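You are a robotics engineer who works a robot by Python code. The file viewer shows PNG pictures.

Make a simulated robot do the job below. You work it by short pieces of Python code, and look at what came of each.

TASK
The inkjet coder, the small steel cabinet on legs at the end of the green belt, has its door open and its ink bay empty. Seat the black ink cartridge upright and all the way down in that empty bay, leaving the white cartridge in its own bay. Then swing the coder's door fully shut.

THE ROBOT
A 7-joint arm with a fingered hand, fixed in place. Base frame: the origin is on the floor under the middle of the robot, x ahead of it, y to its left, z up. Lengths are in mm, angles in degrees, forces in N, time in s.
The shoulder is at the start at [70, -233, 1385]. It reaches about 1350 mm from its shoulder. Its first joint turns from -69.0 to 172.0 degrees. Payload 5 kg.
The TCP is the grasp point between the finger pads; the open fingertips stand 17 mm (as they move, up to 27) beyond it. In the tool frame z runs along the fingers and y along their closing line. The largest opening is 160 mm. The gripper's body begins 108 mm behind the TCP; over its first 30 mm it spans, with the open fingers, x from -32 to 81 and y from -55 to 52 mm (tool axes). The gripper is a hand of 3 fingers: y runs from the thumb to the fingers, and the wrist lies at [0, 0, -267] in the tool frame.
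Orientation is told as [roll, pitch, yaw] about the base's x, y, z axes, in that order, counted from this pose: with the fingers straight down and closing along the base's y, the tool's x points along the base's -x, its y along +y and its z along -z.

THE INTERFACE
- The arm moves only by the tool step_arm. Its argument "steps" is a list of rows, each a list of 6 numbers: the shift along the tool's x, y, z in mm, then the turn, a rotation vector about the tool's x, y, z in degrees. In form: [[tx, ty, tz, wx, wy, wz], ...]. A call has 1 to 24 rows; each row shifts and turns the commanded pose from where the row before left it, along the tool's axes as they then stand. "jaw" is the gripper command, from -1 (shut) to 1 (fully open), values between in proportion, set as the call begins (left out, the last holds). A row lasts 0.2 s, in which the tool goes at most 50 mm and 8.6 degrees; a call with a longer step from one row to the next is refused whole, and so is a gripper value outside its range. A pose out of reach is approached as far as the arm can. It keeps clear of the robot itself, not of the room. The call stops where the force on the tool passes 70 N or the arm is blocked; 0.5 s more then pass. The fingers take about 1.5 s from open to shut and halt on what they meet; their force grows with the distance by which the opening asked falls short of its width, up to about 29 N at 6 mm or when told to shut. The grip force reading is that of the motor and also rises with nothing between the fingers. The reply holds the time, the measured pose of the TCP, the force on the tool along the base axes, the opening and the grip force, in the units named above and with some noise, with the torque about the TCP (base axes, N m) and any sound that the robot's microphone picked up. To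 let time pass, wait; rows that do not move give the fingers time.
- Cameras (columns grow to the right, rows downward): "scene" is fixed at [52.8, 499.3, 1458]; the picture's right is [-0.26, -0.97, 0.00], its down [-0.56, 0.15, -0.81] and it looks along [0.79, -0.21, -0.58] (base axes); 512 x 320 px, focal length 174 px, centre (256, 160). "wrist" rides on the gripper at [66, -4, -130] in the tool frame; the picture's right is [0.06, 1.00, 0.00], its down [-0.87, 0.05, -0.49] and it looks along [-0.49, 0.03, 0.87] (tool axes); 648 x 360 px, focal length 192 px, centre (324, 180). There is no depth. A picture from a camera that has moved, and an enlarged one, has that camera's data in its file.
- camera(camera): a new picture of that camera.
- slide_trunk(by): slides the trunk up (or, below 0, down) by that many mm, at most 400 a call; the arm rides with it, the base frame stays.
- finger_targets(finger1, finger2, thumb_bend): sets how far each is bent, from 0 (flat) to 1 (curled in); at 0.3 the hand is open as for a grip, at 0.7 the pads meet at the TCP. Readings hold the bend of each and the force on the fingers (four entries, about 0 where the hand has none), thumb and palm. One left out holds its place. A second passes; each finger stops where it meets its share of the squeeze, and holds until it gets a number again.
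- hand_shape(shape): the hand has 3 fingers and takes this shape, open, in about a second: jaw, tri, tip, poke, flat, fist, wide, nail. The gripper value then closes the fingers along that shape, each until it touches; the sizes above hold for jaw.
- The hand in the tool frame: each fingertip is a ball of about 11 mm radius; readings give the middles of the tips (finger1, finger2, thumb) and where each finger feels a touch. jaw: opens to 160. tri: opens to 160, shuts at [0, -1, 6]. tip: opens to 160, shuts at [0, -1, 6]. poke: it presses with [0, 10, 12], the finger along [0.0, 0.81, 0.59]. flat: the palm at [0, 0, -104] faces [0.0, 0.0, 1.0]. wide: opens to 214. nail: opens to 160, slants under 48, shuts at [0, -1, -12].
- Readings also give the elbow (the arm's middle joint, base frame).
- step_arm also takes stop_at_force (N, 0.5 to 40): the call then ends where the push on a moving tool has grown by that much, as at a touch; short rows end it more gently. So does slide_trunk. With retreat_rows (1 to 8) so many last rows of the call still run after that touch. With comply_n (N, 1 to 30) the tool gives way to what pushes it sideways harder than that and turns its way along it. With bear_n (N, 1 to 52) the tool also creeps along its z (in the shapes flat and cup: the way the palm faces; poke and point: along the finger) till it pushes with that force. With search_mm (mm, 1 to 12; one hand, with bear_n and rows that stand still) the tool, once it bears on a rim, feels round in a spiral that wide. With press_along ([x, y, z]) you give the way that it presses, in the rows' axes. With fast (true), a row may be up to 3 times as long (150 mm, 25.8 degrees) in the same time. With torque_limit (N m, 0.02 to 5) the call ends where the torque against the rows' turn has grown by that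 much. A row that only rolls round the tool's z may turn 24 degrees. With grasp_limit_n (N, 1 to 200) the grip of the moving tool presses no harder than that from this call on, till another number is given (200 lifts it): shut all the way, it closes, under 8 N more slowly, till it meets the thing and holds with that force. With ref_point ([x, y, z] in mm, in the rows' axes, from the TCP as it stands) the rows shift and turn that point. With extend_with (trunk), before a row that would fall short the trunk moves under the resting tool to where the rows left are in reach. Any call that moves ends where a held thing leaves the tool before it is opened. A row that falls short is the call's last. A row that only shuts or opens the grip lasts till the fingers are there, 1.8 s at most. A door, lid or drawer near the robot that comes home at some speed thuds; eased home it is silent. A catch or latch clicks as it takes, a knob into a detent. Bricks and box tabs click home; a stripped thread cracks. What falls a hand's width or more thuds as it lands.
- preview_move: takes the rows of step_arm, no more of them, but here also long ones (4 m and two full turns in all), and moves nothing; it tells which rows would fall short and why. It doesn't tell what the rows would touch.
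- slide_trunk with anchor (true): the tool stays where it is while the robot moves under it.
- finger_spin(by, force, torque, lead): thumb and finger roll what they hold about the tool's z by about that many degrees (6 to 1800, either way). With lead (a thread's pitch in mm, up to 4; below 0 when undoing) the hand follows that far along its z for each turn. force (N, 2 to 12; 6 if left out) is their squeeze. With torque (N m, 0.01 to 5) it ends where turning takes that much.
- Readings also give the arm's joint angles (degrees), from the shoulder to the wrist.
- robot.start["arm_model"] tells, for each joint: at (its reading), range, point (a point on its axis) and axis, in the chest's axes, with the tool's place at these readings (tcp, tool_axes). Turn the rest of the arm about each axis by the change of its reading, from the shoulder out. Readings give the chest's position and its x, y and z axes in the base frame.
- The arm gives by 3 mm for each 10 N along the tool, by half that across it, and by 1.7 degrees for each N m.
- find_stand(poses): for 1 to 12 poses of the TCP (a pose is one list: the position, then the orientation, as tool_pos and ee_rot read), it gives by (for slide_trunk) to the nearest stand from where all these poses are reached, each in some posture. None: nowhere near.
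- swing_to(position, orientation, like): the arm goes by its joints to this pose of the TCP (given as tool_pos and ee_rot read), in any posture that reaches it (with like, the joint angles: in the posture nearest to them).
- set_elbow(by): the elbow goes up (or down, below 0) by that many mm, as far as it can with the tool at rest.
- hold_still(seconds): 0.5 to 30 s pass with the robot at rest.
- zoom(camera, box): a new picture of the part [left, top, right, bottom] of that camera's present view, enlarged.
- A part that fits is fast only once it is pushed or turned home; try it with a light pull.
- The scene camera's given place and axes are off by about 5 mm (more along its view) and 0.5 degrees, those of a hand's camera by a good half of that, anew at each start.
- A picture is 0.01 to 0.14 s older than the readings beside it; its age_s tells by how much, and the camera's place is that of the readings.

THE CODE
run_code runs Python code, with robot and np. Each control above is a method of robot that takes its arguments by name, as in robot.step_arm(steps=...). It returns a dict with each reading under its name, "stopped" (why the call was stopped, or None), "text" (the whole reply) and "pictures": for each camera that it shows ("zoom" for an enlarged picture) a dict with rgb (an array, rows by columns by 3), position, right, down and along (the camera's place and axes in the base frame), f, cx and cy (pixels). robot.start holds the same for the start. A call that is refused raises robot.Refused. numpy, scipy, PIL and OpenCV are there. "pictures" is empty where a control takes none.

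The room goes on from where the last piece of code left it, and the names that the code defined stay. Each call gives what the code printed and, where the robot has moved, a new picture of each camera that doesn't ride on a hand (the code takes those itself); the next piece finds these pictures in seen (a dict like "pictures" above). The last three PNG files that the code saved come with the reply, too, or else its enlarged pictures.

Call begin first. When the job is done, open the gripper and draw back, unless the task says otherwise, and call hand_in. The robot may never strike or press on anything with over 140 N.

Request:
begin()

```text
The code runs in /workdir/runs/start0.
t: 0.0
tool_pos: [562.6, -257.3, 1143.8]
ee_rot: [0.0, 0.1, 0.0]
contact_force: [-0.1, 0.0, 0.2]
moment: [-0.03, 0.02, 0.03]
width: 160.0
grasp_force: 0.1
shape: jaw
bend: [0.3, 0.3, 0.3]
finger forces: [0.0, 0.0, 0.0, 0.0, 0.1, 0.0]
fingertips: [[14.8, 89.8, 6.6], [-14.9, 90.1, 7.7], [0.4, -92.0, 4.9]]
joint angles: [-35.2, 142.4, 34.4, 134.0, -51.6, 19.2, 82.1]
elbow: [359.2, -558.0, 1740.9]
trunk travel left (down, up): [-775.0, 165.0]
chest position: [4.9, -5.8, 1384.3]
chest axes: [[1.0, 0.0004, -0.0034], [-0.0004, 1.0, 0.0041], [0.0034, -0.0041, 1.0]]
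at 0 s; pictures: scene
```

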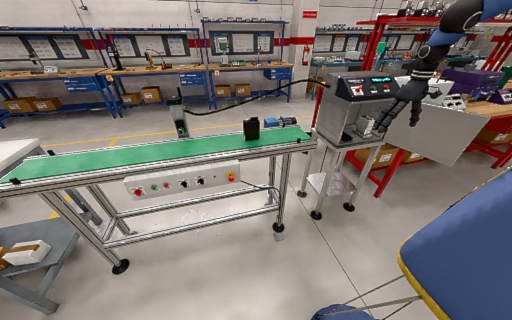

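```python
from PIL import Image
print(robot.start.keys())
print(robot.start["arm_model"])
def save(p,name,scale=1):
    im=Image.fromarray(np.asarray(p['rgb']).astype(np.uint8))
    if scale!=1: im=im.resize((im.width*scale,im.height*scale),Image.LANCZOS)
    im.save(name)
z=robot.zoom(camera='scene',box=[300,50,500,175]); save(z['pictures']['zoom'],'z1.png')
print({k:v for k,v in z['pictures']['zoom'].items() if k!='rgb'}, z['pictures']['zoom']['rgb'].shape)
z2=robot.zoom(camera='scene',box=[215,95,315,158]); save(z2['pictures']['zoom'],'z2.png')
w=robot.camera(camera='wrist'); save(w['pictures']['wrist'],'w.png',2)
print({k:v for k,v in w['pictures']['wrist'].items() if k!='rgb'})
```

```text
dict_keys(['stopped', 'text', 't', 'tool_pos', 'ee_rot', 'contact_force', 'moment', 'width', 'grasp_force', 'shape', 'bend', 'finger forces', 'fingertips', 'joint angles', 'elbow', 'trunk travel left (down, up)', 'chest position', 'chest axes', 'pictures', 'arm_model'])
{'at': [-35.21, 142.35, 34.43, 133.96, -51.61, 19.18, 82.09], 'range': [[-66.0, 170.0], [-23.0, 147.0], [-147.0, 147.0], [2.0, 144.0], [-84.0, 84.0], [-115.0, 115.0], [-172.0, 172.0]], 'point': [[65.2, -139.6, 1.3], [65.2, -227.6, 1.7], [141.8, -330.0, 111.4], [353.3, -552.3, 360.0], [521.5, -241.6, 122.3], [552.7, -246.5, 33.5], [553.1, -246.9, -21.5]], 'axis': [[0.0, -1.0, 0.0041], [-0.819, 0.0024, 0.5738], [0.4543, -0.6082, 0.6509], [-0.174, 0.6561, 0.7344], [0.9335, -0.1276, 0.3351], [0.1378, 0.9904, -0.0066], [0.0061, -0.0075, -1.0]], 'slides': [False, False, False, False, False, False, False], 'tcp': [554.3, -248.5, -233.2], 'tool_axes': [[-1.0, 0.0002, -0.0061], [0.0002, 1.0, -0.0075], [0.0061, -0.0075, -1.0]]}
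{'position': array([  52.8,  499.3, 1458. ]), 'right': array([-0.2576, -0.9663,  0.    ]), 'down': array([-0.5611,  0.1496, -0.8141]), 'along': array([ 0.7866, -0.2097, -0.5807]), 'f': 444.4, 'cx': -112.6, 'cy': 281.6, 'age_s': 0.043} (320, 512, 3)
{'position': array([ 497.1, -259.7, 1275.4]), 'right': array([-6.24e-02,  9.98e-01,  9.00e-04]), 'down': array([0.8701, 0.0539, 0.49  ]), 'along': array([ 0.489 ,  0.0313, -0.8718]), 'f': 192.3, 'cx': 324.0, 'cy': 180.0, 'age_s': 0.044}
at 0 s; pictures: z1.png, z2.png, w.png
```

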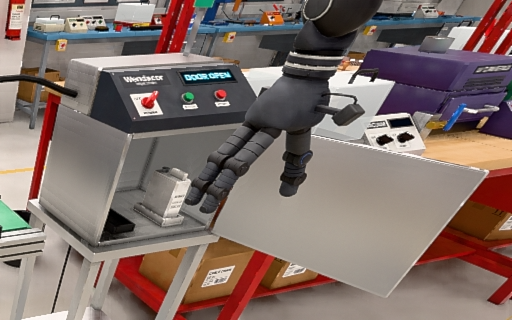

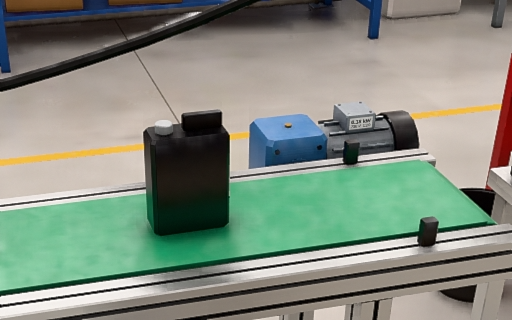

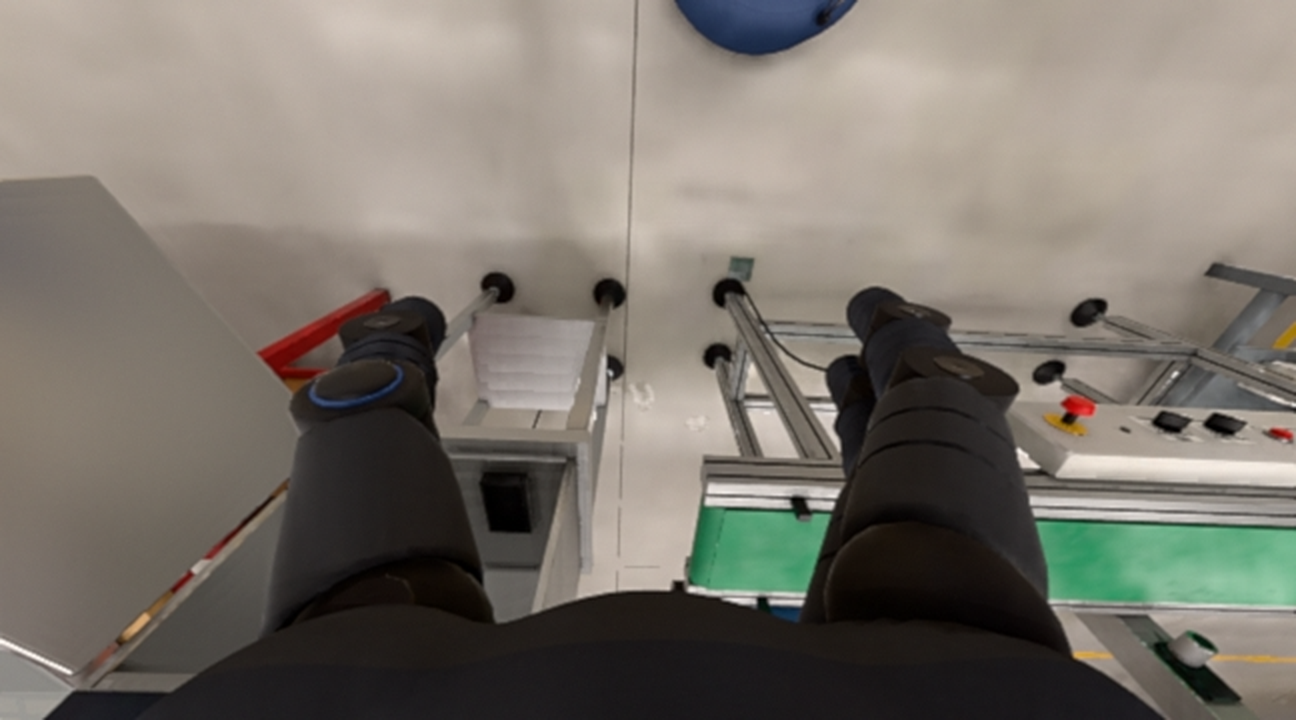

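```python
from scipy.spatial.transform import Rotation as Rot
import cv2
def ray(p,u,v):
    d=np.array(p['along'])+np.array(p['right'])*(u-p['cx'])/p['f']+np.array(p['down'])*(v-p['cy'])/p['f']
    return np.array(p['position'],float), d/np.linalg.norm(d)
def tri(*obs):
    A=np.zeros((3,3));b=np.zeros(3);rs=[]
    for p,u,v in obs:
        o,d=ray(p,u,v);M=np.eye(3)-np.outer(d,d);A+=M;b+=M@o;rs.append((o,d))
    x=np.linalg.solve(A,b)
    return x.round(1),[round(float(np.linalg.norm(np.cross(x-o,d))),1) for o,d in rs]
def onplane(p,u,v,axis,val):
    o,d=ray(p,u,v);t=(val-o[axis])/d[axis];return (o+t*d).round(1)
def proj(p,X):
    d=np.array(X,float)-np.array(p['position']);z=d@np.array(p['along'])
    return np.array([p['cx']+p['f']*(d@np.array(p['right']))/z,p['cy']+p['f']*(d@np.array(p['down']))/z])
def zoom(cam,box,name,scale=2):
    p=robot.zoom(camera=cam,box=box)['pictures']['zoom'];save(p,name,scale);return p
S0=robot.start['pictures']['scene']; W0=w['pictures']['wrist']
sA=zoom('scene',[310,95,400,151],'a.png')
sB=zoom('scene',[230,110,275,145],'b.png')
wA=zoom('wrist',[200,200,380,310],'c.png')
for p in (sA,sB,wA): print(p['rgb'].shape,p['f'],p['cx'],p['cy'])
```

```text
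(320, 512, 3) 987.5 -307.2 370.5
(320, 512, 3) 1587.1 288.0 457.1
(360, 648, 3) 629.3 435.3 -65.5
at 0 s; pictures: a.png, b.png, c.png
```

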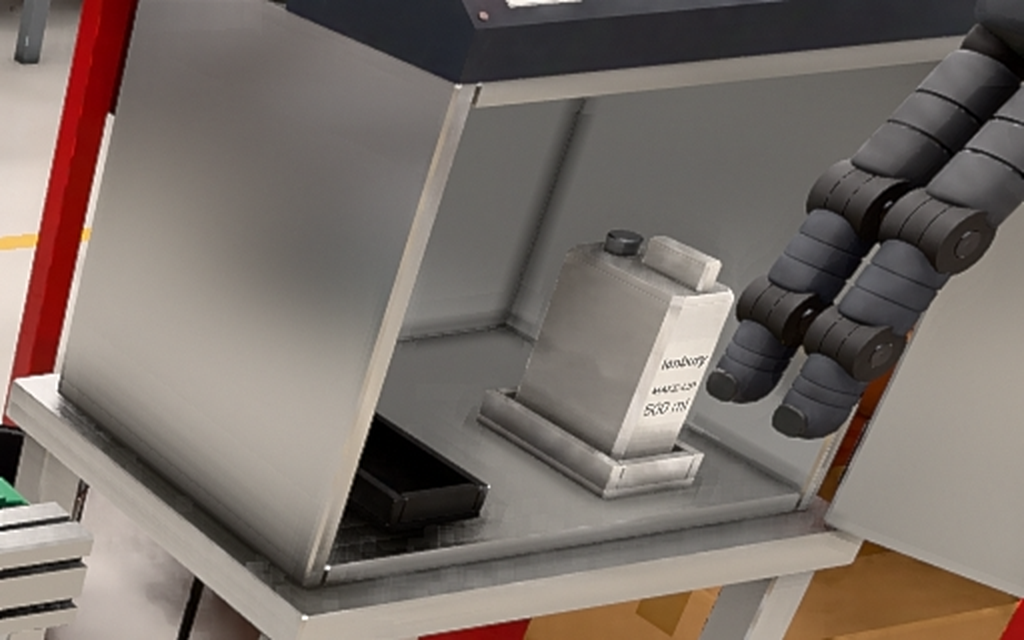

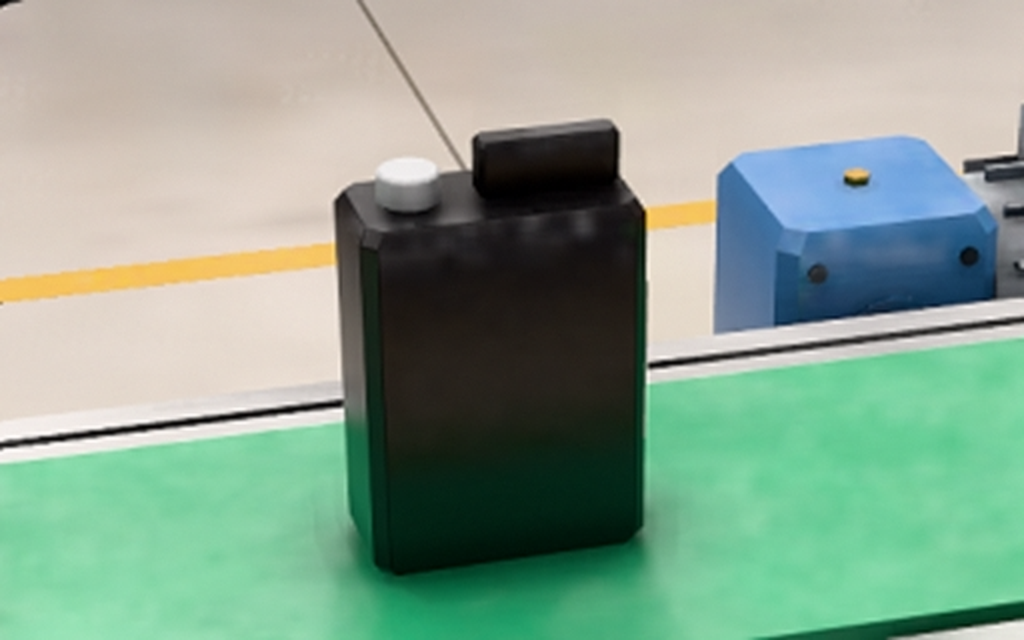

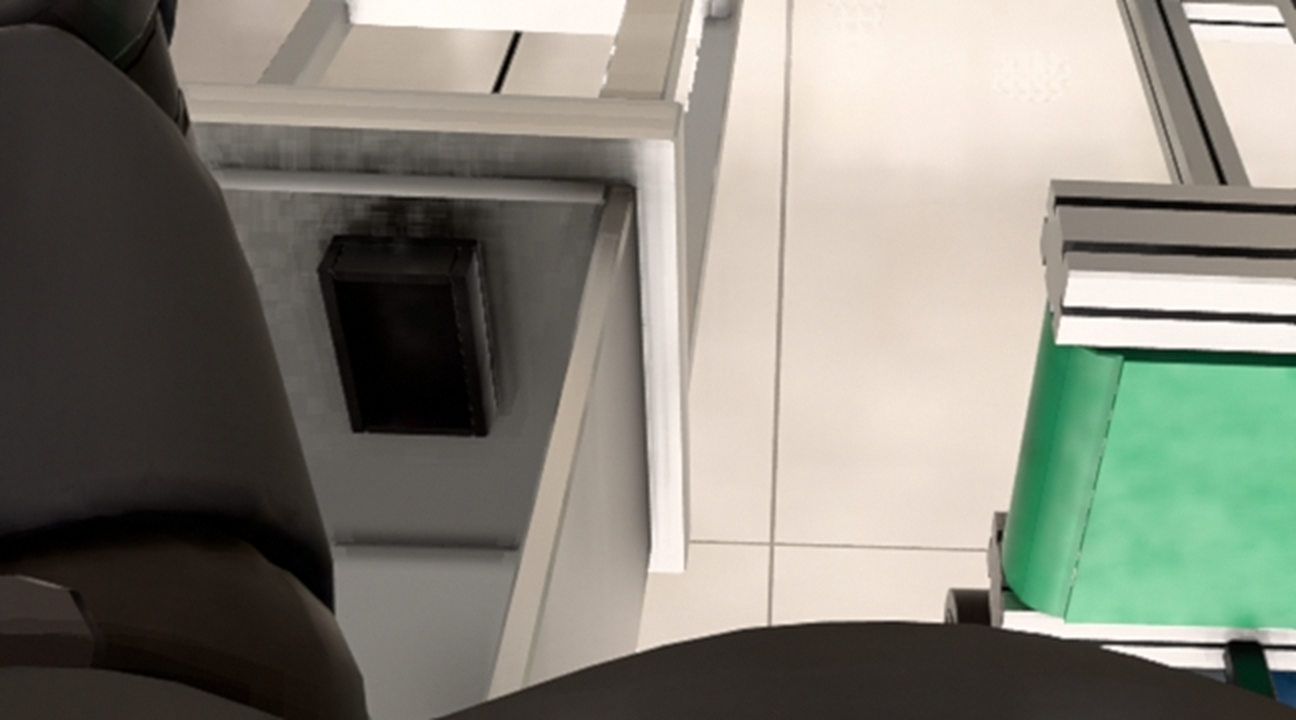

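```python
def T2(*obs): return tri(*[(p,u/2,v/2) for p,u,v in obs])
print('table FL',T2((sA,303,617),(wA,675,140)))
print('wall FL bottom',T2((sA,308,585),(wA,634,188)))
print('bay FL top',T2((sA,398,497),(wA,470,277)))
print('bay FR top',T2((sA,488,485),(wA,320,269)))
print('table BL',T2((sA,14,380),(wA,686,571)))
W0b=W0
zD=z['pictures']['zoom']
print('door outer bottom',tri((zD,386,297),(W0,93/2,177/2)))
```

```text
table FL (array([ 922.8, -329. ,  801. ]), [0.8, 0.8])
wall FL bottom (array([ 948.9, -349.1,  806.9]), [0.1, 0.1])
bay FL top (array([ 973.3, -421.3,  846.8]), [0.6, 0.6])
bay FR top (array([ 976.6, -493.8,  843.4]), [1.0, 1.0])
table BL (array([1277. , -327. ,  801.8]), [1.0, 1.0])
door outer bottom (array([ 564.8, -871.8,  807.1]), [3.9, 3.9])
at 0 s; pictures: none, as the robot has not moved
```

```python
def P2(p,u,v,ax,val): return onplane(p,u/2,v/2,ax,val)
print('wall FL top',P2(sA,458,84,0,949), P2(sA,458,84,1,-349))
print('opening top left lower',P2(sA,478,107,0,949))
print('right wall front bottom',P2(sA,812,508,2,805))
print('door hinge bottom',P2(sA,828,528,2,807))
print('inner back right floor',P2(sA,506,325,2,815))
print('bay back',P2(wA,352,431,2,845),P2(wA,487,435,2,845))
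print('bay front',P2(wA,320,269,2,845),P2(wA,470,277,2,845))
print('bay front bottom',P2(wA,335,237,0,975),P2(wA,480,240,0,975))
print('white bay top',P2(sA,610,464,2,845),P2(sA,703,452,2,845),P2(sA,485,392,2,845))
print('white cart top front',P2(sA,672,297,0,986),P2(sA,733,290,0,986))
print('white cart tab',P2(sA,706,262,0,992),P2(sA,720,260,0,992))
print('sill',P2(sA,328,567,0,949),P2(sA,800,495,0,949))
# belt
print('belt end', tri((z2['pictures']['zoom'],429,220),(W0,800/2,513/2)))
for zz in (820,850,880):
  print(zz,'cart bottom',P2(sB,392,574,2,zz),P2(sB,636,540,2,zz),P2(sB,350,520,2,zz))
```

```text
wall FL top [ 949.  -344.  1124.8] [ 954.4 -349.  1122.8]
opening top left lower [ 949.  -362.1 1110.8]
right wall front bottom [ 951.1 -747.3  805. ]
door hinge bottom [ 923.2 -731.   807. ]
inner back right floor [1244.8 -741.   815. ]
bay back [1092.1 -494.1  845. ] [1091.  -423.9  845. ]
bay front [ 973.4 -492.9  845. ] [ 974.4 -422.   845. ]
bay front bottom [ 975.  -494.1  823. ] [ 975.  -423.7  820.7]
white bay top [ 979.9 -591.   845. ] [ 978.3 -664.3  845. ] [1094.5 -586.9  845. ]
white cart top front [ 986.  -594.   959.8] [ 986.  -641.1  959.4]
white cart tab [ 992.  -617.   978.4] [ 992.  -627.7  978.6]
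sill [ 949.  -360.3  818.3] [ 949.  -728.1  818.8]
belt end (array([930.2, -21.6, 921.3]), [5.8, 5.8])
820 cart bottom [1166.9  279.9  820. ] [1168.8  176.   820. ] [1216.3  287.1  820. ]
850 cart bottom [1114.5  290.2  850. ] [1116.3  191.2  850. ] [1161.6  297.1  850. ]
880 cart bottom [1062.1  300.5  880. ] [1063.8  206.4  880. ] [1106.9  307.1  880. ]
at 0 s; pictures: none, as the robot has not moved
```

```python
R0=np.diag([-1.,1,-1])
def RofE(e): return Rot.from_euler('xyz',e,degrees=True).as_matrix()@R0
def EofR(R): return Rot.from_matrix(R@R0).as_euler('xyz',degrees=True)
def Rside(yaw,tilt,up=True):
    y=np.radians(yaw);t=np.radians(tilt)
    zt=np.array([np.cos(y)*np.cos(t),np.sin(y)*np.cos(t),-np.sin(t)])
    xt=np.array([np.cos(y)*np.sin(t),np.sin(y)*np.sin(t),np.cos(t)])
    if not up: xt=-xt
    return np.column_stack([xt,np.cross(zt,xt),zt])
last=robot.start
def upd(r):
    global last
    if 'tool_pos' in r: last=r
    return r
def cur(): return np.array(last['tool_pos'],float),RofE(last['ee_rot'])
def rows_to(p,R,p0=None,Rc=None,ds=30,da=6):
    if p0 is None: p0,Rc=cur()
    p=np.array(p,float)
    rv=Rot.from_matrix(Rc.T@R).as_rotvec()
    n=max(1,int(np.ceil(max(np.linalg.norm(p-p0)/ds,np.degrees(np.linalg.norm(rv))/da))))
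    rows=[];Ri=Rc
    for i in range(n):
        rows.append(list(map(float,np.r_[Ri.T@((p-p0)/n),np.degrees(rv)/n])))
        Ri=Ri@Rot.from_rotvec(rv/n).as_matrix()
    return rows
def brief(r):
    print({k:r.get(k) for k in ('t','stopped','tool_pos','ee_rot','contact_force','moment','width','grasp_force','joint angles','elbow','trunk travel left (down, up)')})
def go(p,R=None,ds=30,da=6,show=True,**kw):
    if R is None: R=cur()[1]
    rows=rows_to(p,R,ds=ds,da=da)
    for i in range(0,len(rows),24):
        r=upd(robot.step_arm(steps=rows[i:i+24],**kw))
        if r['stopped']: break
    if show: brief(r)
    return r
def pose(p,R): return [float(x) for x in list(p)+list(EofR(R))]
for up in (True,False):
  for yaw,tilt in ((90,10),(90,25),(90,40),(60,15),(0,15),(-90,15)):
    r=robot.find_stand(poses=[pose([1070,240,980],Rside(yaw,tilt,up))]);print(up,yaw,tilt,r['text'])
  r=robot.find_stand(poses=[pose([1020,-458,910],Rside(0,15,up)),pose([850,-458,950],Rside(0,15,up))]);print('bay',r['text'])
print(r.keys())
```

```text
True 90 10 by: -300.0
True 90 25 by: -300.0
True 90 40 by: None
True 60 15 by: -300.0
True 0 15 by: -300.0
True -90 15 by: None
bay by: 0.0
False 90 10 by: -300.0
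False 90 25 by: -300.0
False 90 40 by: None
False 60 15 by: -300.0
False 0 15 by: -300.0
False -90 15 by: None
bay by: 0.0
dict_keys(['stopped', 'text', 'by', 'pictures'])
at 0 s; pictures: scene
```

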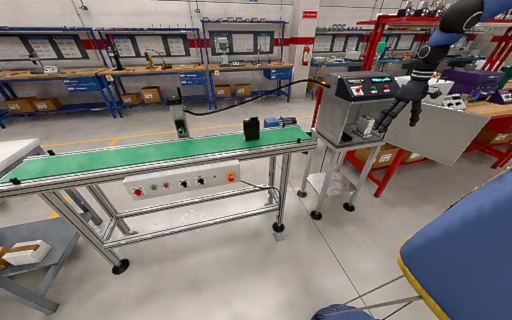

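```python
from scipy.optimize import least_squares
AM=robot.start['arm_model']
q0=np.array(AM['at']);PT=np.array(AM['point']);AX=np.array(AM['axis']);AX/=np.linalg.norm(AX,axis=1)[:,None];RG=np.array(AM['range'])
TA=np.array(AM['tool_axes']).T
def fk(q,dz=0):
    R=np.eye(3);t=np.zeros(3);pts=[]
    for i in range(7):
        pts.append(R@PT[i]+t)
        Ri=Rot.from_rotvec(AX[i]*np.radians(q[i]-q0[i])).as_matrix()
        t=t+R@(PT[i]-Ri@PT[i]);R=R@Ri
    C=np.array(robot.start['chest axes']).T;c=np.array(robot.start['chest position'])+[0,0,dz]
    return C@(R@np.array(AM['tcp'])+t)+c, C@R@TA, np.array([C@p+c for p in pts])
print(fk(q0))
def ik(p,R,dz,qi,w=0.02):
    def f(q):
        a,B,_=fk(q,dz)
        return np.r_[a-p,300*Rot.from_matrix(B.T@R).as_rotvec(),w*(q-qi)]
    s=least_squares(f,np.clip(qi,RG[:,0]+1,RG[:,1]-1),bounds=(RG[:,0],RG[:,1]))
    return s.x,np.linalg.norm(s.fun[:6])
np.set_printoptions(suppress=True,precision=1,linewidth=150)
rng=np.random.default_rng(0)
def sols(p,R,dz,n=12):
    for k in range(n):
        qi=rng.uniform(RG[:,0],RG[:,1])
        q,e=ik(np.array(p,float),R,dz,qi,0.005)
        if e<2: print(q,'elbow',fk(q,dz)[2][3],'wrist',fk(q,dz)[2][5])
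print('grasp');sols([1070,240,980],Rside(90,15),-300)
print('bay');sols([1020,-458,910],Rside(0,15),-300)
```

```text
(array([ 558.50652, -253.12216, 1148.19653]), array([[-1.00002082e+00, -2.25500000e-04,  2.70300000e-03],
       [-1.74990000e-04,  1.00003083e+00, -3.39756000e-03],
       [-2.69918000e-03, -3.40068000e-03, -1.00005149e+00]]), array([[  70.16026, -145.37925, 1384.80596],
       [  70.19682, -233.38089, 1384.84516],
       [ 147.21076, -336.20002, 1493.86488],
       [ 359.64492, -559.43468, 1740.83435],
       [ 526.91246, -247.69283, 1503.83634],
       [ 557.8125 , -252.21627, 1414.91017],
       [ 558.02566, -252.39061, 1359.90717]]))
grasp
[ 90.    8.4 -88.9  43.2 -26.9  52.1 158.4] elbow [ 631.2 -278.  1085.3] wrist [1069.9  -17.6 1048.9]
[  94.7    8.8 -110.    45.8    8.1   53.6 -172. ] elbow [ 629.8 -283.7 1118.3] wrist [1070.   -17.7 1048.9]
[  94.7    8.8 -110.    45.8    8.1   53.6 -172. ] elbow [ 629.8 -283.7 1118.3] wrist [1070.   -17.7 1048.9]
[  94.7    8.8 -110.    45.8    8.1   53.6 -172. ] elbow [ 629.8 -283.7 1118.3] wrist [1070.   -17.7 1048.9]
[  94.7    8.8 -110.    45.8    8.1   53.6 -172. ] elbow [ 629.8 -283.7 1118.3] wrist [1070.   -17.7 1048.9]
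[ 93.3 -15.2  94.4   7.7  70.7 -69.5 -67.3] elbow [ 621.1 -121.7 1113.7] wrist [1070.1  -17.7 1048.9]
[  97.1    3.7 -131.1   38.5   42.3   49.3 -142.1] elbow [ 631.1 -241.7 1130. ] wrist [1070.   -17.7 1048.9]
bay
[ 32.3  39.4  -7.3 101.6 -32.  -44.7 147.8] elbow [ 335.4 -585.9  735.3] wrist [ 762.4 -457.9  979. ]
[ 55.  -23.   58.7 102.2 -18.8 -71.7  46.6] elbow [515.3 -43.4 797.4] wrist [ 762.4 -458.   979. ]
[  89.2   66.1  -98.8  102.5   -7.6  -35.5 -172. ] elbow [ 331.9 -731.6 1075.4] wrist [ 762.3 -458.   978.9]
[ 51.7  61.3 -47.8 102.2 -18.3 -37.9 172. ] elbow [ 317.1 -712.3  922.2] wrist [ 762.3 -457.9  978.9]
[  89.2   66.1  -98.8  102.5   -7.6  -35.5 -172. ] elbow [ 331.9 -731.6 1075.4] wrist [ 762.3 -458.   978.9]
[ 55.  -23.   58.7 102.2 -18.8 -71.7  46.6] elbow [515.3 -43.4 797.4] wrist [ 762.4 -458.   979. ]
[104.4 -23.  114.2 100.9  41.2 -62.2 -61.1] elbow [ 587.7  -45.4 1201.6] wrist [ 762.3 -458.1  978.9]
[ 38.6  -2.3  34.  100.9 -41.1 -62.4  98.2] elbow [ 445.1 -231.6  665. ] wrist [ 762.4 -458.   979. ]
at 0 s; pictures: none, as the robot has not moved
```

```python
Rv=Rside(20,65,False)
print(EofR(Rv))
rows=rows_to([720,60,1200],Rv)
print(robot.preview_move(steps=rows)['text'])
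r=go([720,60,1200],Rv)
def wpic(name='w.png',scale=2):
    p=robot.camera(camera='wrist')['pictures']['wrist'];save(p,name,scale);return p
W1=wpic()
```

```text
[  0. -25.  20.]
would fall short: row 8, 9, 10, 11, 12 (row 8: joint 1, 2 at its end (1 is at the shoulder); short by 18.0 mm and 1.0 degrees; another posture of the arm reaches the last pose; with extend_with the robot looks for a place from which the rows are in reach)
fingertips at the last pose, as now bent (base frame): [[678.0, 141.0, 1190.0], [703.0, 151.0, 1202.0], [752.0, -25.0, 1198.0]]
{'t': 3.0, 'stopped': None, 'tool_pos': [658.2, -61.1, 1180.3], 'ee_rot': [1.3, -15.8, 12.3], 'contact_force': [-0.4, -0.4, 0.3], 'moment': [0.0, 0.0, 0.02], 'width': 160.1, 'grasp_force': 0.0, 'joint angles': [-66.1, 147.1, 80.8, 126.5, -77.7, 2.7, 81.5], 'elbow': [519.9, -506.2, 1577.8], 'trunk travel left (down, up)': [-775.0, 165.0]}
at 3 s; pictures: scene, w.png
```

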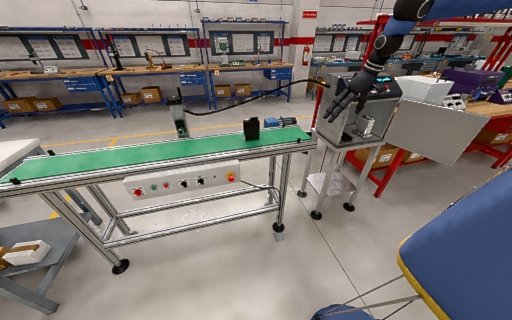

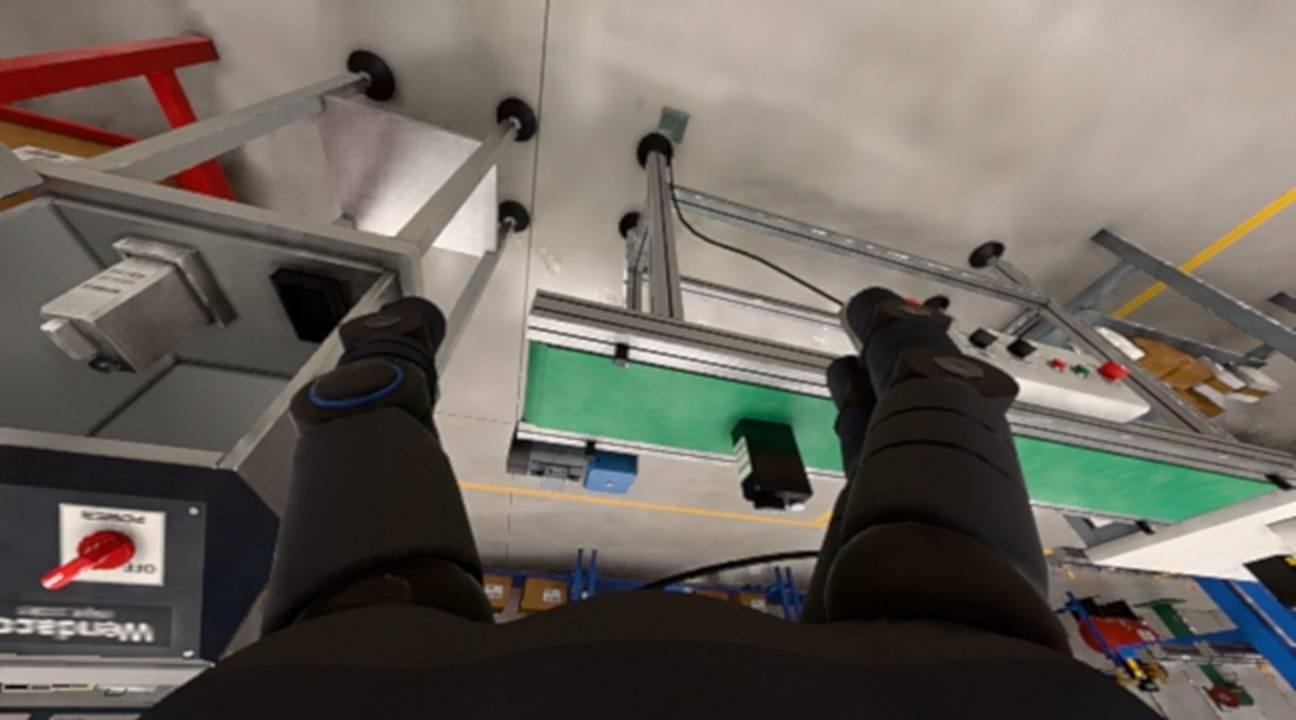

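```python
wB=zoom('wrist',[335,198,441,262],'a.png')
wC=zoom('wrist',[0,70,216,200],'b.png')
sD=zoom('scene',[370,85,500,170],'c.png')
```

```text
at 3 s; pictures: a.png, b.png, c.png
```

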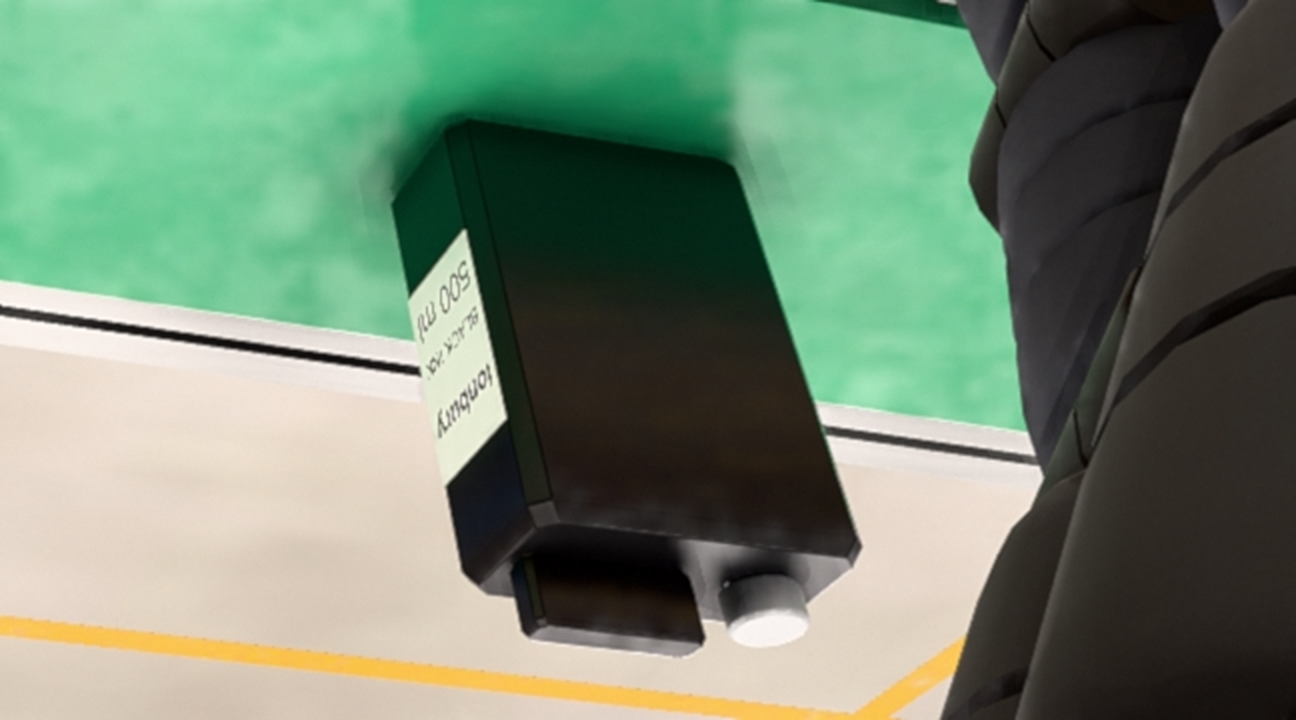

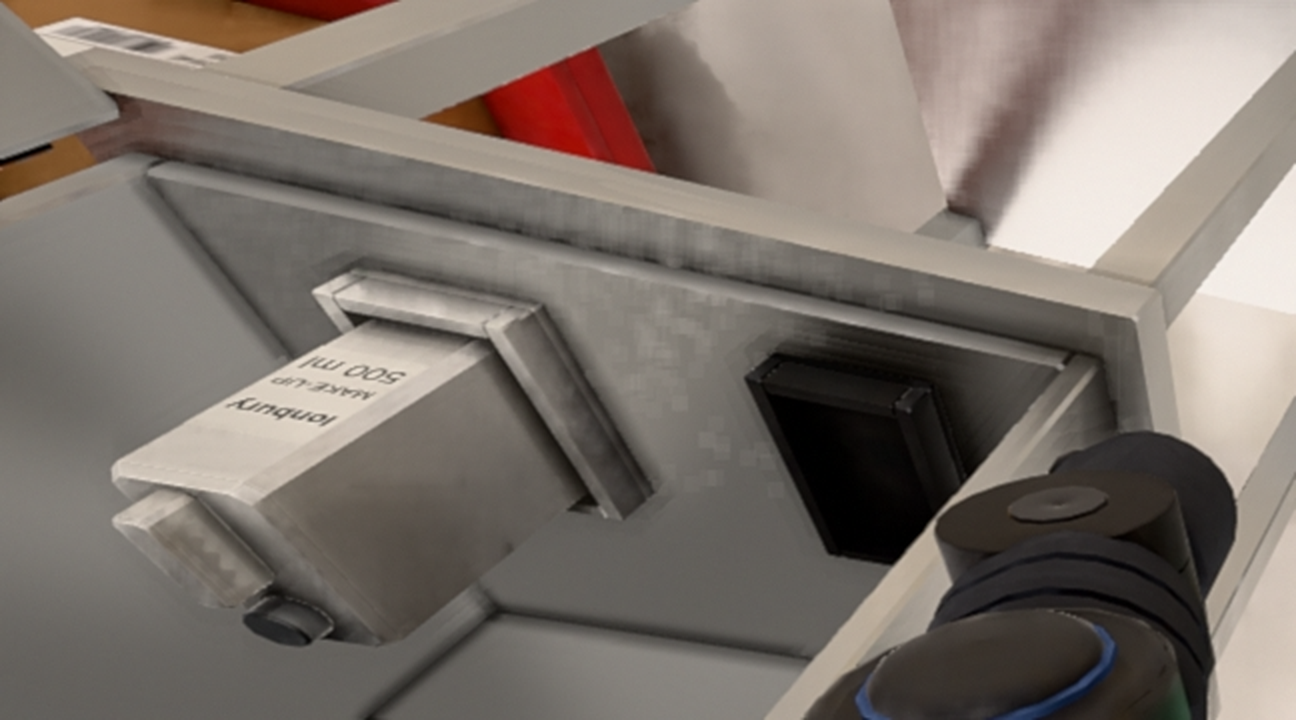

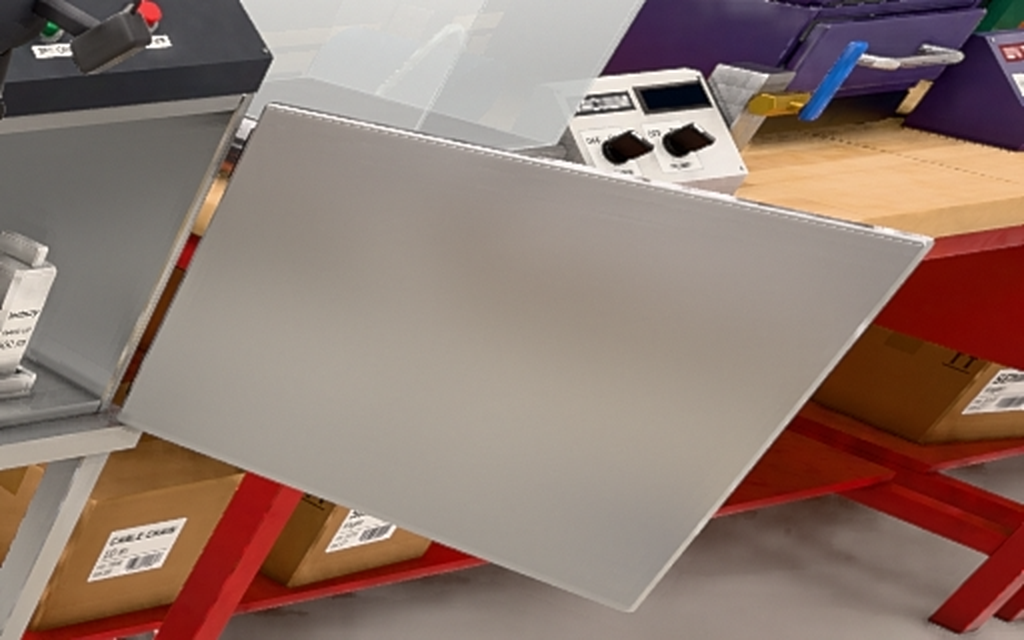

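```python
print('cap top',T2((sB,407,168),(wB,769,628)))
print('near face bottom -y',T2((sB,632,541),(wB,470,120)))
print('near face bottom +y',T2((sB,396,574),(wB,733,162)))
print('near face top -y',T2((sB,634,221),(wB,553,500)))
print('tab top -y',T2((sB,612,122),(wB,535,636)))
print('tab top +y',T2((sB,480,134),(wB,695,650)))
print('white cap',T2((sA,624,236),(wC,278,626)))
print('white bay FR top',T2((sA,703,452),(wC,313,291)))
print('white bay FL top',T2((sA,611,465),(wC,507,337)))
print('white bay BL top',T2((sA,484,393),(wC,618,520)))
print('black bay FR top',T2((sA,488,485),(wC,747,377),(wA,320,269)))
print('black bay FL top',T2((sA,398,497),(wC,908,413),(wA,470,277)))
print('black bay BR top',T2((wC,832,556),(wA,352,431)))
print('door hinge bottom',T2((sA,828,528),(wC,117,115),(sD,120,420)))
print('white top front left',T2((sA,672,300),(wC,258,497)))
```

```text
cap top (array([1054.4,  291.1, 1037. ]), [2.5, 2.5])
near face bottom -y (array([1029.6,  217.5,  898.2]), [1.0, 1.0])
near face bottom +y (array([1027.3,  305.6,  898.5]), [1.1, 1.1])
near face top -y (array([1031. ,  217.6, 1020.4]), [1.7, 1.7])
tab top -y (array([1055.1,  219. , 1046.5]), [1.8, 1.8])
tab top +y (array([1053.9,  265.5, 1046.4]), [2.7, 2.7])
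white cap (array([1043.7, -602.3,  977.4]), [0.5, 0.5])
white bay FR top (array([ 972.4, -654.7,  849.3]), [1.4, 1.4])
white bay FL top (array([ 980.7, -590.5,  844.4]), [1.7, 1.7])
white bay BL top (array([1111.2, -604. ,  834.3]), [0.2, 0.2])
black bay FR top (array([ 977.6, -493.9,  842.7]), [1.1, 1.2, 1.3])
black bay FL top (array([ 975.1, -421.8,  846.2]), [0.6, 1.5, 1.4])
black bay BR top (array([1111. , -501.6,  832.2]), [0.7, 0.7])
door hinge bottom (array([ 940.4, -752.1,  796.6]), [2.3, 3.8, 3.2])
white top front left (array([ 983.2, -590.5,  959.5]), [0.7, 0.7])
at 3 s; pictures: none, as the robot has not moved
```

```python
qg,e=ik(np.array([1054,255,985.]),Rside(90,18,False),-300,np.array([90,8,-89,43,-27,52,-22.]));print(qg,e,fk(qg,-300)[2][3])
qb,e=ik(np.array([1025,-458,905.]),Rside(0,18,False),-300,np.array([70,60,-75,102,-12,-35,0.]));print(qb,e,fk(qb,-300)[2][3])
pI=np.array([760,0,1200.]);RI=Rside(40,25,False)
qI,e=ik(pI,RI,0,np.array([50,50,-75,110,-12,0,0.]));print(qI,e,fk(qI,0)[2][3])
qn=np.array(last['joint angles'])
for s in np.linspace(0,1,11):
    a,B,P=fk(qn+(qI-qn)*s);print(round(s,1),a,P[5],P[3])
```

```text
[ 91.4   8.8 -89.4  46.8 -28.8  48.7 -20.9] 0.0012026664146293955 [ 630.7 -281.8 1099. ]
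[ 71.7  64.9 -73.5 101.1 -18.1 -35.8   3.7] 0.0014069196643948132 [ 331.3 -726.3 1009.8]
[ 73.   50.  -72.2 130.9 -38.5 -37.9  13.7] 0.010375578635877509 [ 445.4 -640.2 1282.2]
0.0 [ 653.7  -57.2 1183.3] [ 582.8  -77.7 1439.5] [ 522.4 -507.  1578.5]
0.1 [ 708.7 -205.4 1227.2] [ 598.8 -196.5 1470.1] [ 424.9 -588.2 1640.1]
0.2 [ 723.3 -345.9 1265. ] [ 587.2 -317.8 1492.6] [ 316.2 -660.1 1657.3]
0.3 [ 710.5 -458.7 1276.5] [ 556.4 -423.8 1491.3] [ 215.1 -719.3 1629.3]
0.4 [ 692.5 -527.3 1256.1] [ 523.5 -498.8 1460.5] [ 139.4 -762.7 1563.1]
0.5 [ 688.9 -541.2 1214.4] [ 505.8 -531.8 1408.1] [ 102.7 -788.3 1473.1]
0.6 [ 707.1 -498.5 1171.5] [ 511.2 -518.4 1351.5] [ 111.3 -794.7 1378. ]
0.7 [ 739.7 -405.8 1146.9] [ 535.4 -461.6 1309. ] [ 162.8 -781.7 1297.7]
0.8 [ 769.3 -278.  1149.3] [ 563.8 -371.7 1291.2] [ 247.  -750.2 1249. ]
0.9 [ 778.4 -135.2 1172.7] [ 580.2 -263.7 1296.5] [ 347.5 -702.2 1242.9]
1.0 [ 760.   -0. 1200.] [ 574.8 -155.3 1312.8] [ 445.4 -640.2 1282.2]
at 3 s; pictures: none, as the robot has not moved
```

```python
try:
    r=upd(robot.swing_to(position=[float(x) for x in pI],orientation=[float(x) for x in EofR(RI)],like=[float(x) for x in qI]));brief(r);print(r['text'][:400])
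except robot.Refused as e: print('refused',e)
```

```text
{'t': 14.3, 'stopped': None, 'tool_pos': [759.4, 0.2, 1199.2], 'ee_rot': [0.2, -65.0, 39.8], 'contact_force': [-0.1, 0.6, 0.0], 'moment': [-0.02, 0.02, 0.0], 'width': 160.1, 'grasp_force': 0.1, 'joint angles': [-49.3, 145.6, 35.4, 132.2, 4.3, -35.3, 29.6], 'elbow': [449.8, -532.4, 1648.1], 'trunk travel left (down, up)': [-775.0, 165.0]}
t: 14.3
tool_pos: [759.4, 0.2, 1199.2]
ee_rot: [0.2, -65.0, 39.8]
contact_force: [-0.1, 0.6, 0.0]
moment: [-0.02, 0.02, 0.0]
width: 160.1
grasp_force: 0.1
shape: jaw
bend: [0.3, 0.3, 0.3]
finger forces: [0.0, 0.0, 0.1, 0.0, 0.0, 0.0]
fingertips: [[14.9, 90.4, 6.0], [-15.2, 89.6, 6.2], [0.4, -92.0, 4.9]]
joint angles: [-49.3, 145.6, 35.4, 132.2, 4.3, -35.3, 29.6]
elbow: [449.8, -532.4, 1648.1]
trun
at 14 s; pictures: scene
```

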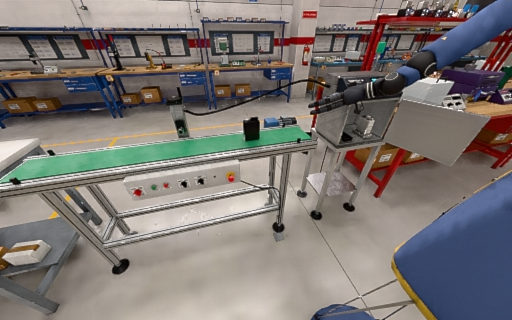

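```python
print(r['text'][400:])
qn=np.array(last['joint angles'])
qM=np.array([10,90,-18,132,-15,-35,22.])
for s in np.linspace(0,1,6):
    a,B,P=fk(qn+(qM-qn)*s);print(round(s,1),a,P[5],P[3],EofR(B))
for s in np.linspace(0,1,6):
    a,B,P=fk(qM+(qI-qM)*s);print(round(s,1),a,P[5],P[3],EofR(B))
```

```text
k travel left (down, up): [-775.0, 165.0]
chest position: [4.5, -4.9, 1360.4]
chest axes: [[1.0, 0.0, -0.004], [0.0, 1.0, 0.0035], [0.004, -0.0035, 1.0]]
0.0 [ 755.3    3.9 1227.3] [ 569.5 -151.2 1339.2] [ 451.1 -532.5 1671.7] [ -0.6 -65.2  40.6]
0.2 [ 802.3 -172.4 1278.7] [ 576.9 -274.  1378.8] [ 343.6 -622.9 1685.4] [-13.  -67.4  38.3]
0.4 [ 802.9 -323.5 1305.4] [ 557.6 -378.6 1394.6] [ 240.  -697.3 1654.5] [-13.6 -69.9  27.1]
0.6 [ 781.1 -428.2 1295.8] [ 529.5 -452.4 1380.9] [ 157.8 -752.3 1584.4] [ -1.2 -71.4   6.8]
0.8 [ 761.3 -472.1 1256.3] [ 509.9 -486.7 1344.1] [ 111.1 -785.3 1487.2] [ 17.9 -69.8 -15.7]
1.0 [ 757.1 -450.5 1206.6] [ 508.3 -478.1 1298.7] [ 107.7 -795.  1379.6] [ 33.6 -65.5 -29.8]
0.0 [ 757.1 -450.5 1206.6] [ 508.3 -478.1 1298.7] [ 107.7 -795.  1379.6] [ 33.6 -65.5 -29.8]
0.2 [ 766.3 -398.8 1179.1] [ 521.8 -445.  1275.3] [ 137.8 -787.  1308.7] [ 37.1 -63.1 -29.6]
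0.4 [ 779.6 -313.6 1166.5] [ 543.2 -388.5 1264.7] [ 196.7 -766.5 1256.1] [ 37.8 -62.2 -23.7]
0.6 [ 786.8 -208.4 1170.4] [ 563.8 -315.6 1270. ] [ 275.4 -734.5 1231.2] [ 34.  -63.2 -11.4]
0.8 [ 780.3  -98.7 1184.8] [ 575.6 -234.8 1288.2] [ 362.5 -691.9 1239.6] [ 22.2 -65.3   9.4]
1.0 [ 760.   -0. 1200.] [ 574.8 -155.3 1312.8] [ 445.4 -640.2 1282.2] [  0. -65.  40.]
at 14 s; pictures: none, as the robot has not moved
```

```python
def swq(q,dz=-24):
    a,B,_=fk(np.array(q,float),dz)
    try:
        r=upd(robot.swing_to(position=[float(x) for x in a],orientation=[float(x) for x in EofR(B)],like=[float(x) for x in q]));brief(r);return r
    except robot.Refused as e: print('refused',e)
qa=np.array([-5,103,-5,138,-10,-30,24.]);print(fk(qa,-24)[0])
qb2=np.array([35,72,-40,138,-22,-32,19.]);print(fk(qb2,-24)[0])
r=swq(qa)
if r and not r['stopped']: r=swq(qb2)
```

```text
[ 716.  -378.5 1220.6]
[ 721.9 -213.3 1168. ]
{'t': 18.9, 'stopped': None, 'tool_pos': [715.9, -377.7, 1219.3], 'ee_rot': [21.4, -66.3, -8.2], 'contact_force': [0.7, 0.1, 0.6], 'moment': [0.03, -0.01, -0.02], 'width': 160.1, 'grasp_force': 0.1, 'joint angles': [-6.3, 101.9, -1.7, 138.7, -12.8, -31.0, 25.0], 'elbow': [120.6, -779.8, 1471.2], 'trunk travel left (down, up)': [-751.0, 189.0]}
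{'t': 23.1, 'stopped': None, 'tool_pos': [721.0, -214.3, 1167.4], 'ee_rot': [50.1, -61.3, -23.9], 'contact_force': [0.4, 0.1, 0.6], 'moment': [-0.03, -0.01, 0.02], 'width': 160.1, 'grasp_force': 0.1, 'joint angles': [34.5, 70.9, -38.4, 138.6, -24.0, -33.1, 19.5], 'elbow': [211.0, -755.6, 1208.4], 'trunk travel left (down, up)': [-751.0, 189.0]}
at 23 s; pictures: scene
```

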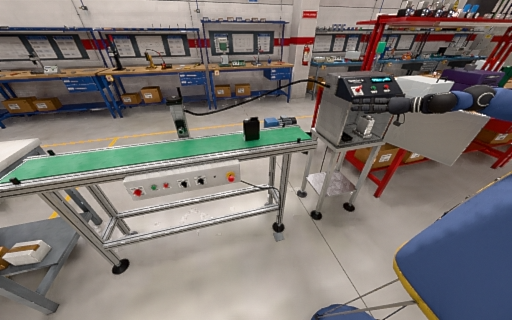

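```python
def pgo(p,R=None,**kw):
    if R is None: R=cur()[1]
    t=robot.preview_move(steps=rows_to(p,R,ds=60,da=10)[:24])['text']
    if 'would fall short' in t and 'no row' not in t.lower():
        print('PREVIEW',t);return None
    return go(p,R,**kw)
print(robot.preview_move(steps=rows_to([830,40,1180],Rside(45,20,False)))['text'])
r=pgo([830,40,1180],Rside(45,20,False))
if r:
    r=upd(robot.slide_trunk(by=-240,anchor=True));brief(r)
```

```text
every row is in reach
fingertips at the last pose, as now bent (base frame): [[766.0, 105.0, 1165.0], [774.0, 112.0, 1193.0], [899.0, -20.0, 1180.0]]
{'t': 25.6, 'stopped': None, 'tool_pos': [829.7, 39.5, 1181.4], 'ee_rot': [0.3, -70.0, 45.0], 'contact_force': [0.6, -0.6, 0.1], 'moment': [0.03, -0.03, 0.03], 'width': 160.1, 'grasp_force': 0.1, 'joint angles': [53.9, 39.4, -49.9, 120.9, -40.5, -33.3, -6.4], 'elbow': [450.1, -568.9, 1123.7], 'trunk travel left (down, up)': [-760.0, 180.0]}
{'t': 29.7, 'stopped': None, 'tool_pos': [830.6, 40.2, 1181.8], 'ee_rot': [0.5, -70.2, 44.7], 'contact_force': [-0.3, -0.3, 0.1], 'moment': [-0.01, 0.01, 0.0], 'width': 160.1, 'grasp_force': 0.1, 'joint angles': [77.7, 35.8, -45.9, 118.2, -63.6, -25.9, 18.8], 'elbow': [536.5, -539.2, 1057.4], 'trunk travel left (down, up)': [-520.0, 420.0]}
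at 30 s; pictures: scene
```

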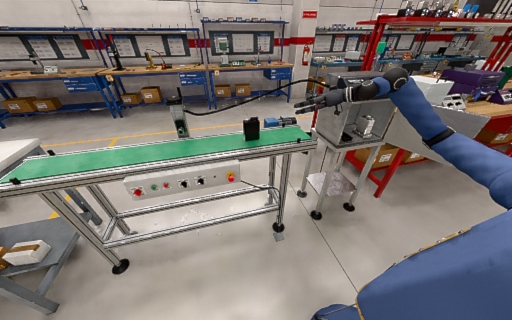

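```python
W2=wpic('a.png')
sE=zoom('scene',[170,60,350,172],'b.png')
```

```text
at 30 s; pictures: a.png, b.png
```

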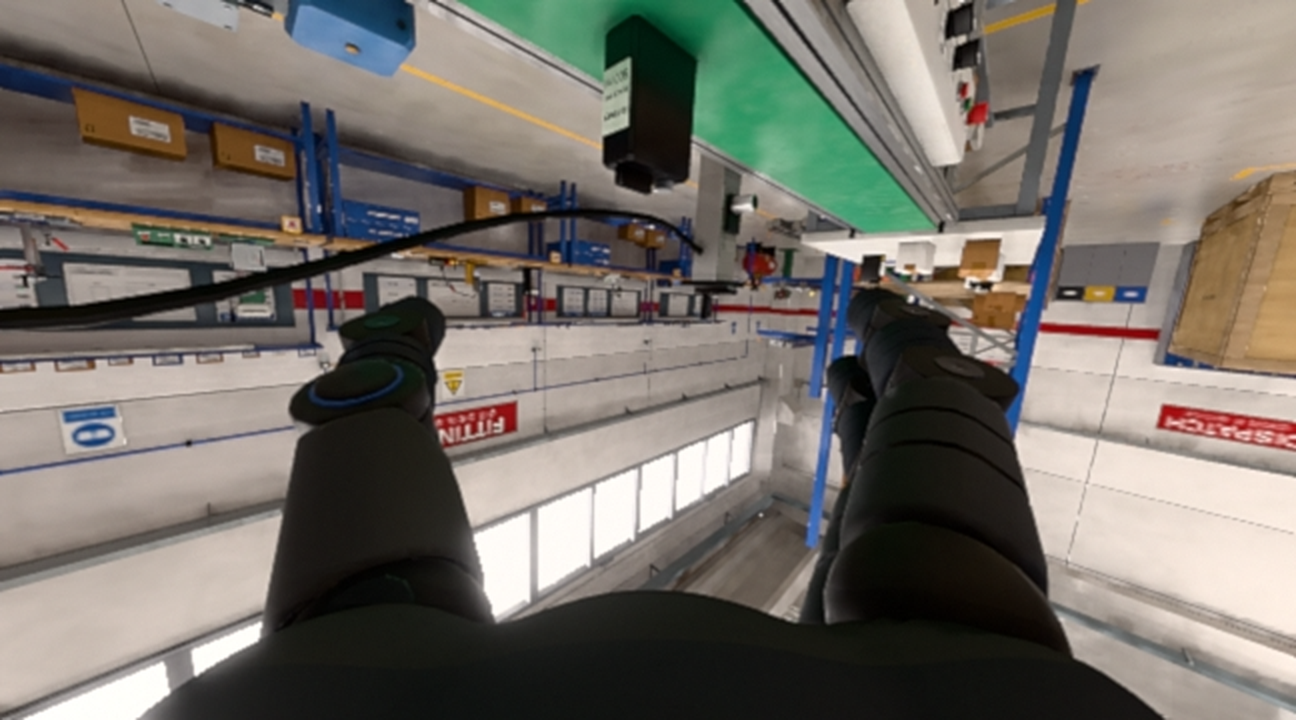

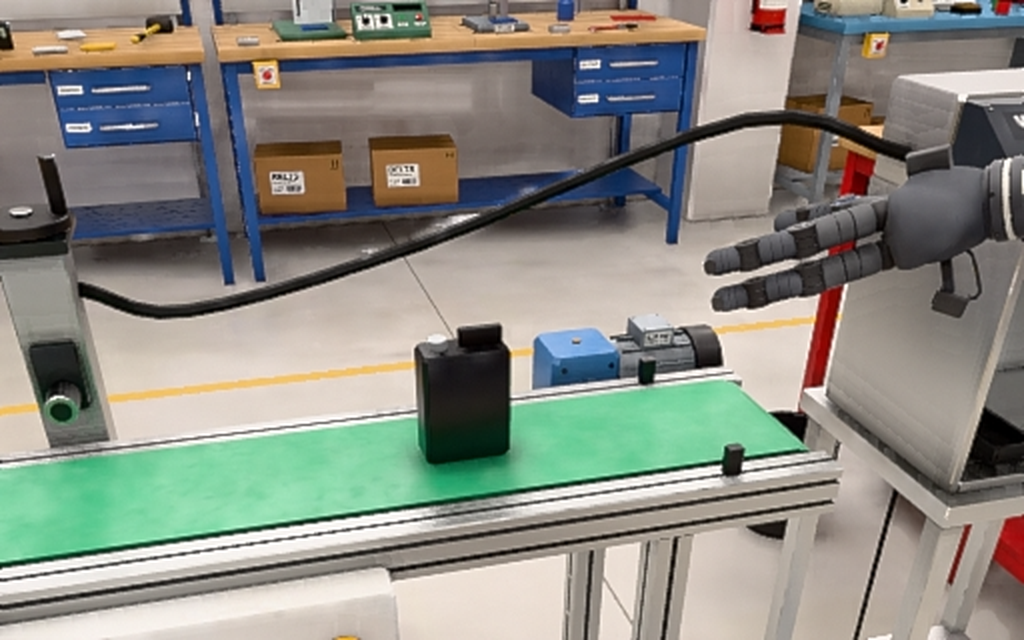

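```python
cs=np.array([(82,290),(160,311),(250,295),(350,265),(450,230),(550,190),(650,150),(720,127),(790,118),(850,132),(905,152)],float)
cw=np.array([(700,248),(660,222),(590,213),(520,216),(440,233),(340,262),(240,287),(120,308),(0,320)],float)
def dens(c,n=200):
    t=np.linspace(0,len(c)-1,n);return np.c_[np.interp(t,range(len(c)),c[:,0]),np.interp(t,range(len(c)),c[:,1])]
for u,v in cw:
    best=min((T2((sE,a,b),(W2,u,v)) for a,b in dens(cs)),key=lambda x:x[1][0]);print(best)
print('posts',P2(sE,733,446,0,945),P2(sE,648,360,2,925))
```

```text
(array([1276.4,  669.4, 1051.5]), [0.0, 0.0])
(array([1349.9,  609.8,  998.5]), [0.0, 0.0])
(array([1347.7,  409. , 1016.3]), [0.5, 0.5])
(array([1358.9,  271.6, 1044.8]), [0.2, 0.2])
(array([1327.7,  135.1, 1094.8]), [0.5, 0.5])
(array([1284.9,   15.7, 1146.7]), [1.0, 1.0])
(array([1266.9,  -63.1, 1176.5]), [0.4, 0.4])
(array([1245.2, -130.6, 1196.5]), [0.3, 0.3])
(array([1227.3, -177.4, 1203.9]), [0.1, 0.1])
posts [945.  -25.8 920.5] [1184.5  -20.2  925. ]
at 30 s; pictures: none, as the robot has not moved
```

```python
RG18=Rside(90,18,False)
r=pgo([1045,100,1130],RG18)
if r: r=pgo([1054,120,1020],RG18,ds=20)
W3=wpic('a.png')
sF=zoom('scene',[220,85,340,160],'b.png')
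```

```text
{'t': 32.6, 'stopped': None, 'tool_pos': [1043.7, 101.1, 1129.2], 'ee_rot': [-0.4, -72.0, 90.3], 'contact_force': [0.2, -0.8, 0.0], 'moment': [-0.01, 0.0, 0.0], 'width': 160.1, 'grasp_force': 0.1, 'joint angles': [90.2, 16.9, -64.8, 48.0, -63.8, 41.9, -44.3], 'elbow': [617.2, -363.9, 1158.3], 'trunk travel left (down, up)': [-520.0, 420.0]}
{'t': 34.4, 'stopped': None, 'tool_pos': [1051.8, 119.3, 1020.5], 'ee_rot': [-0.4, -72.1, 90.4], 'contact_force': [-0.3, -0.5, 0.4], 'moment': [0.0, 0.0, 0.02], 'width': 160.1, 'grasp_force': 0.0, 'joint angles': [84.5, 15.3, -66.1, 46.4, -60.7, 41.2, -48.6], 'elbow': [620.6, -349.2, 1095.6], 'trunk travel left (down, up)': [-521.0, 419.0]}
at 34 s; pictures: scene, a.png, b.png
```

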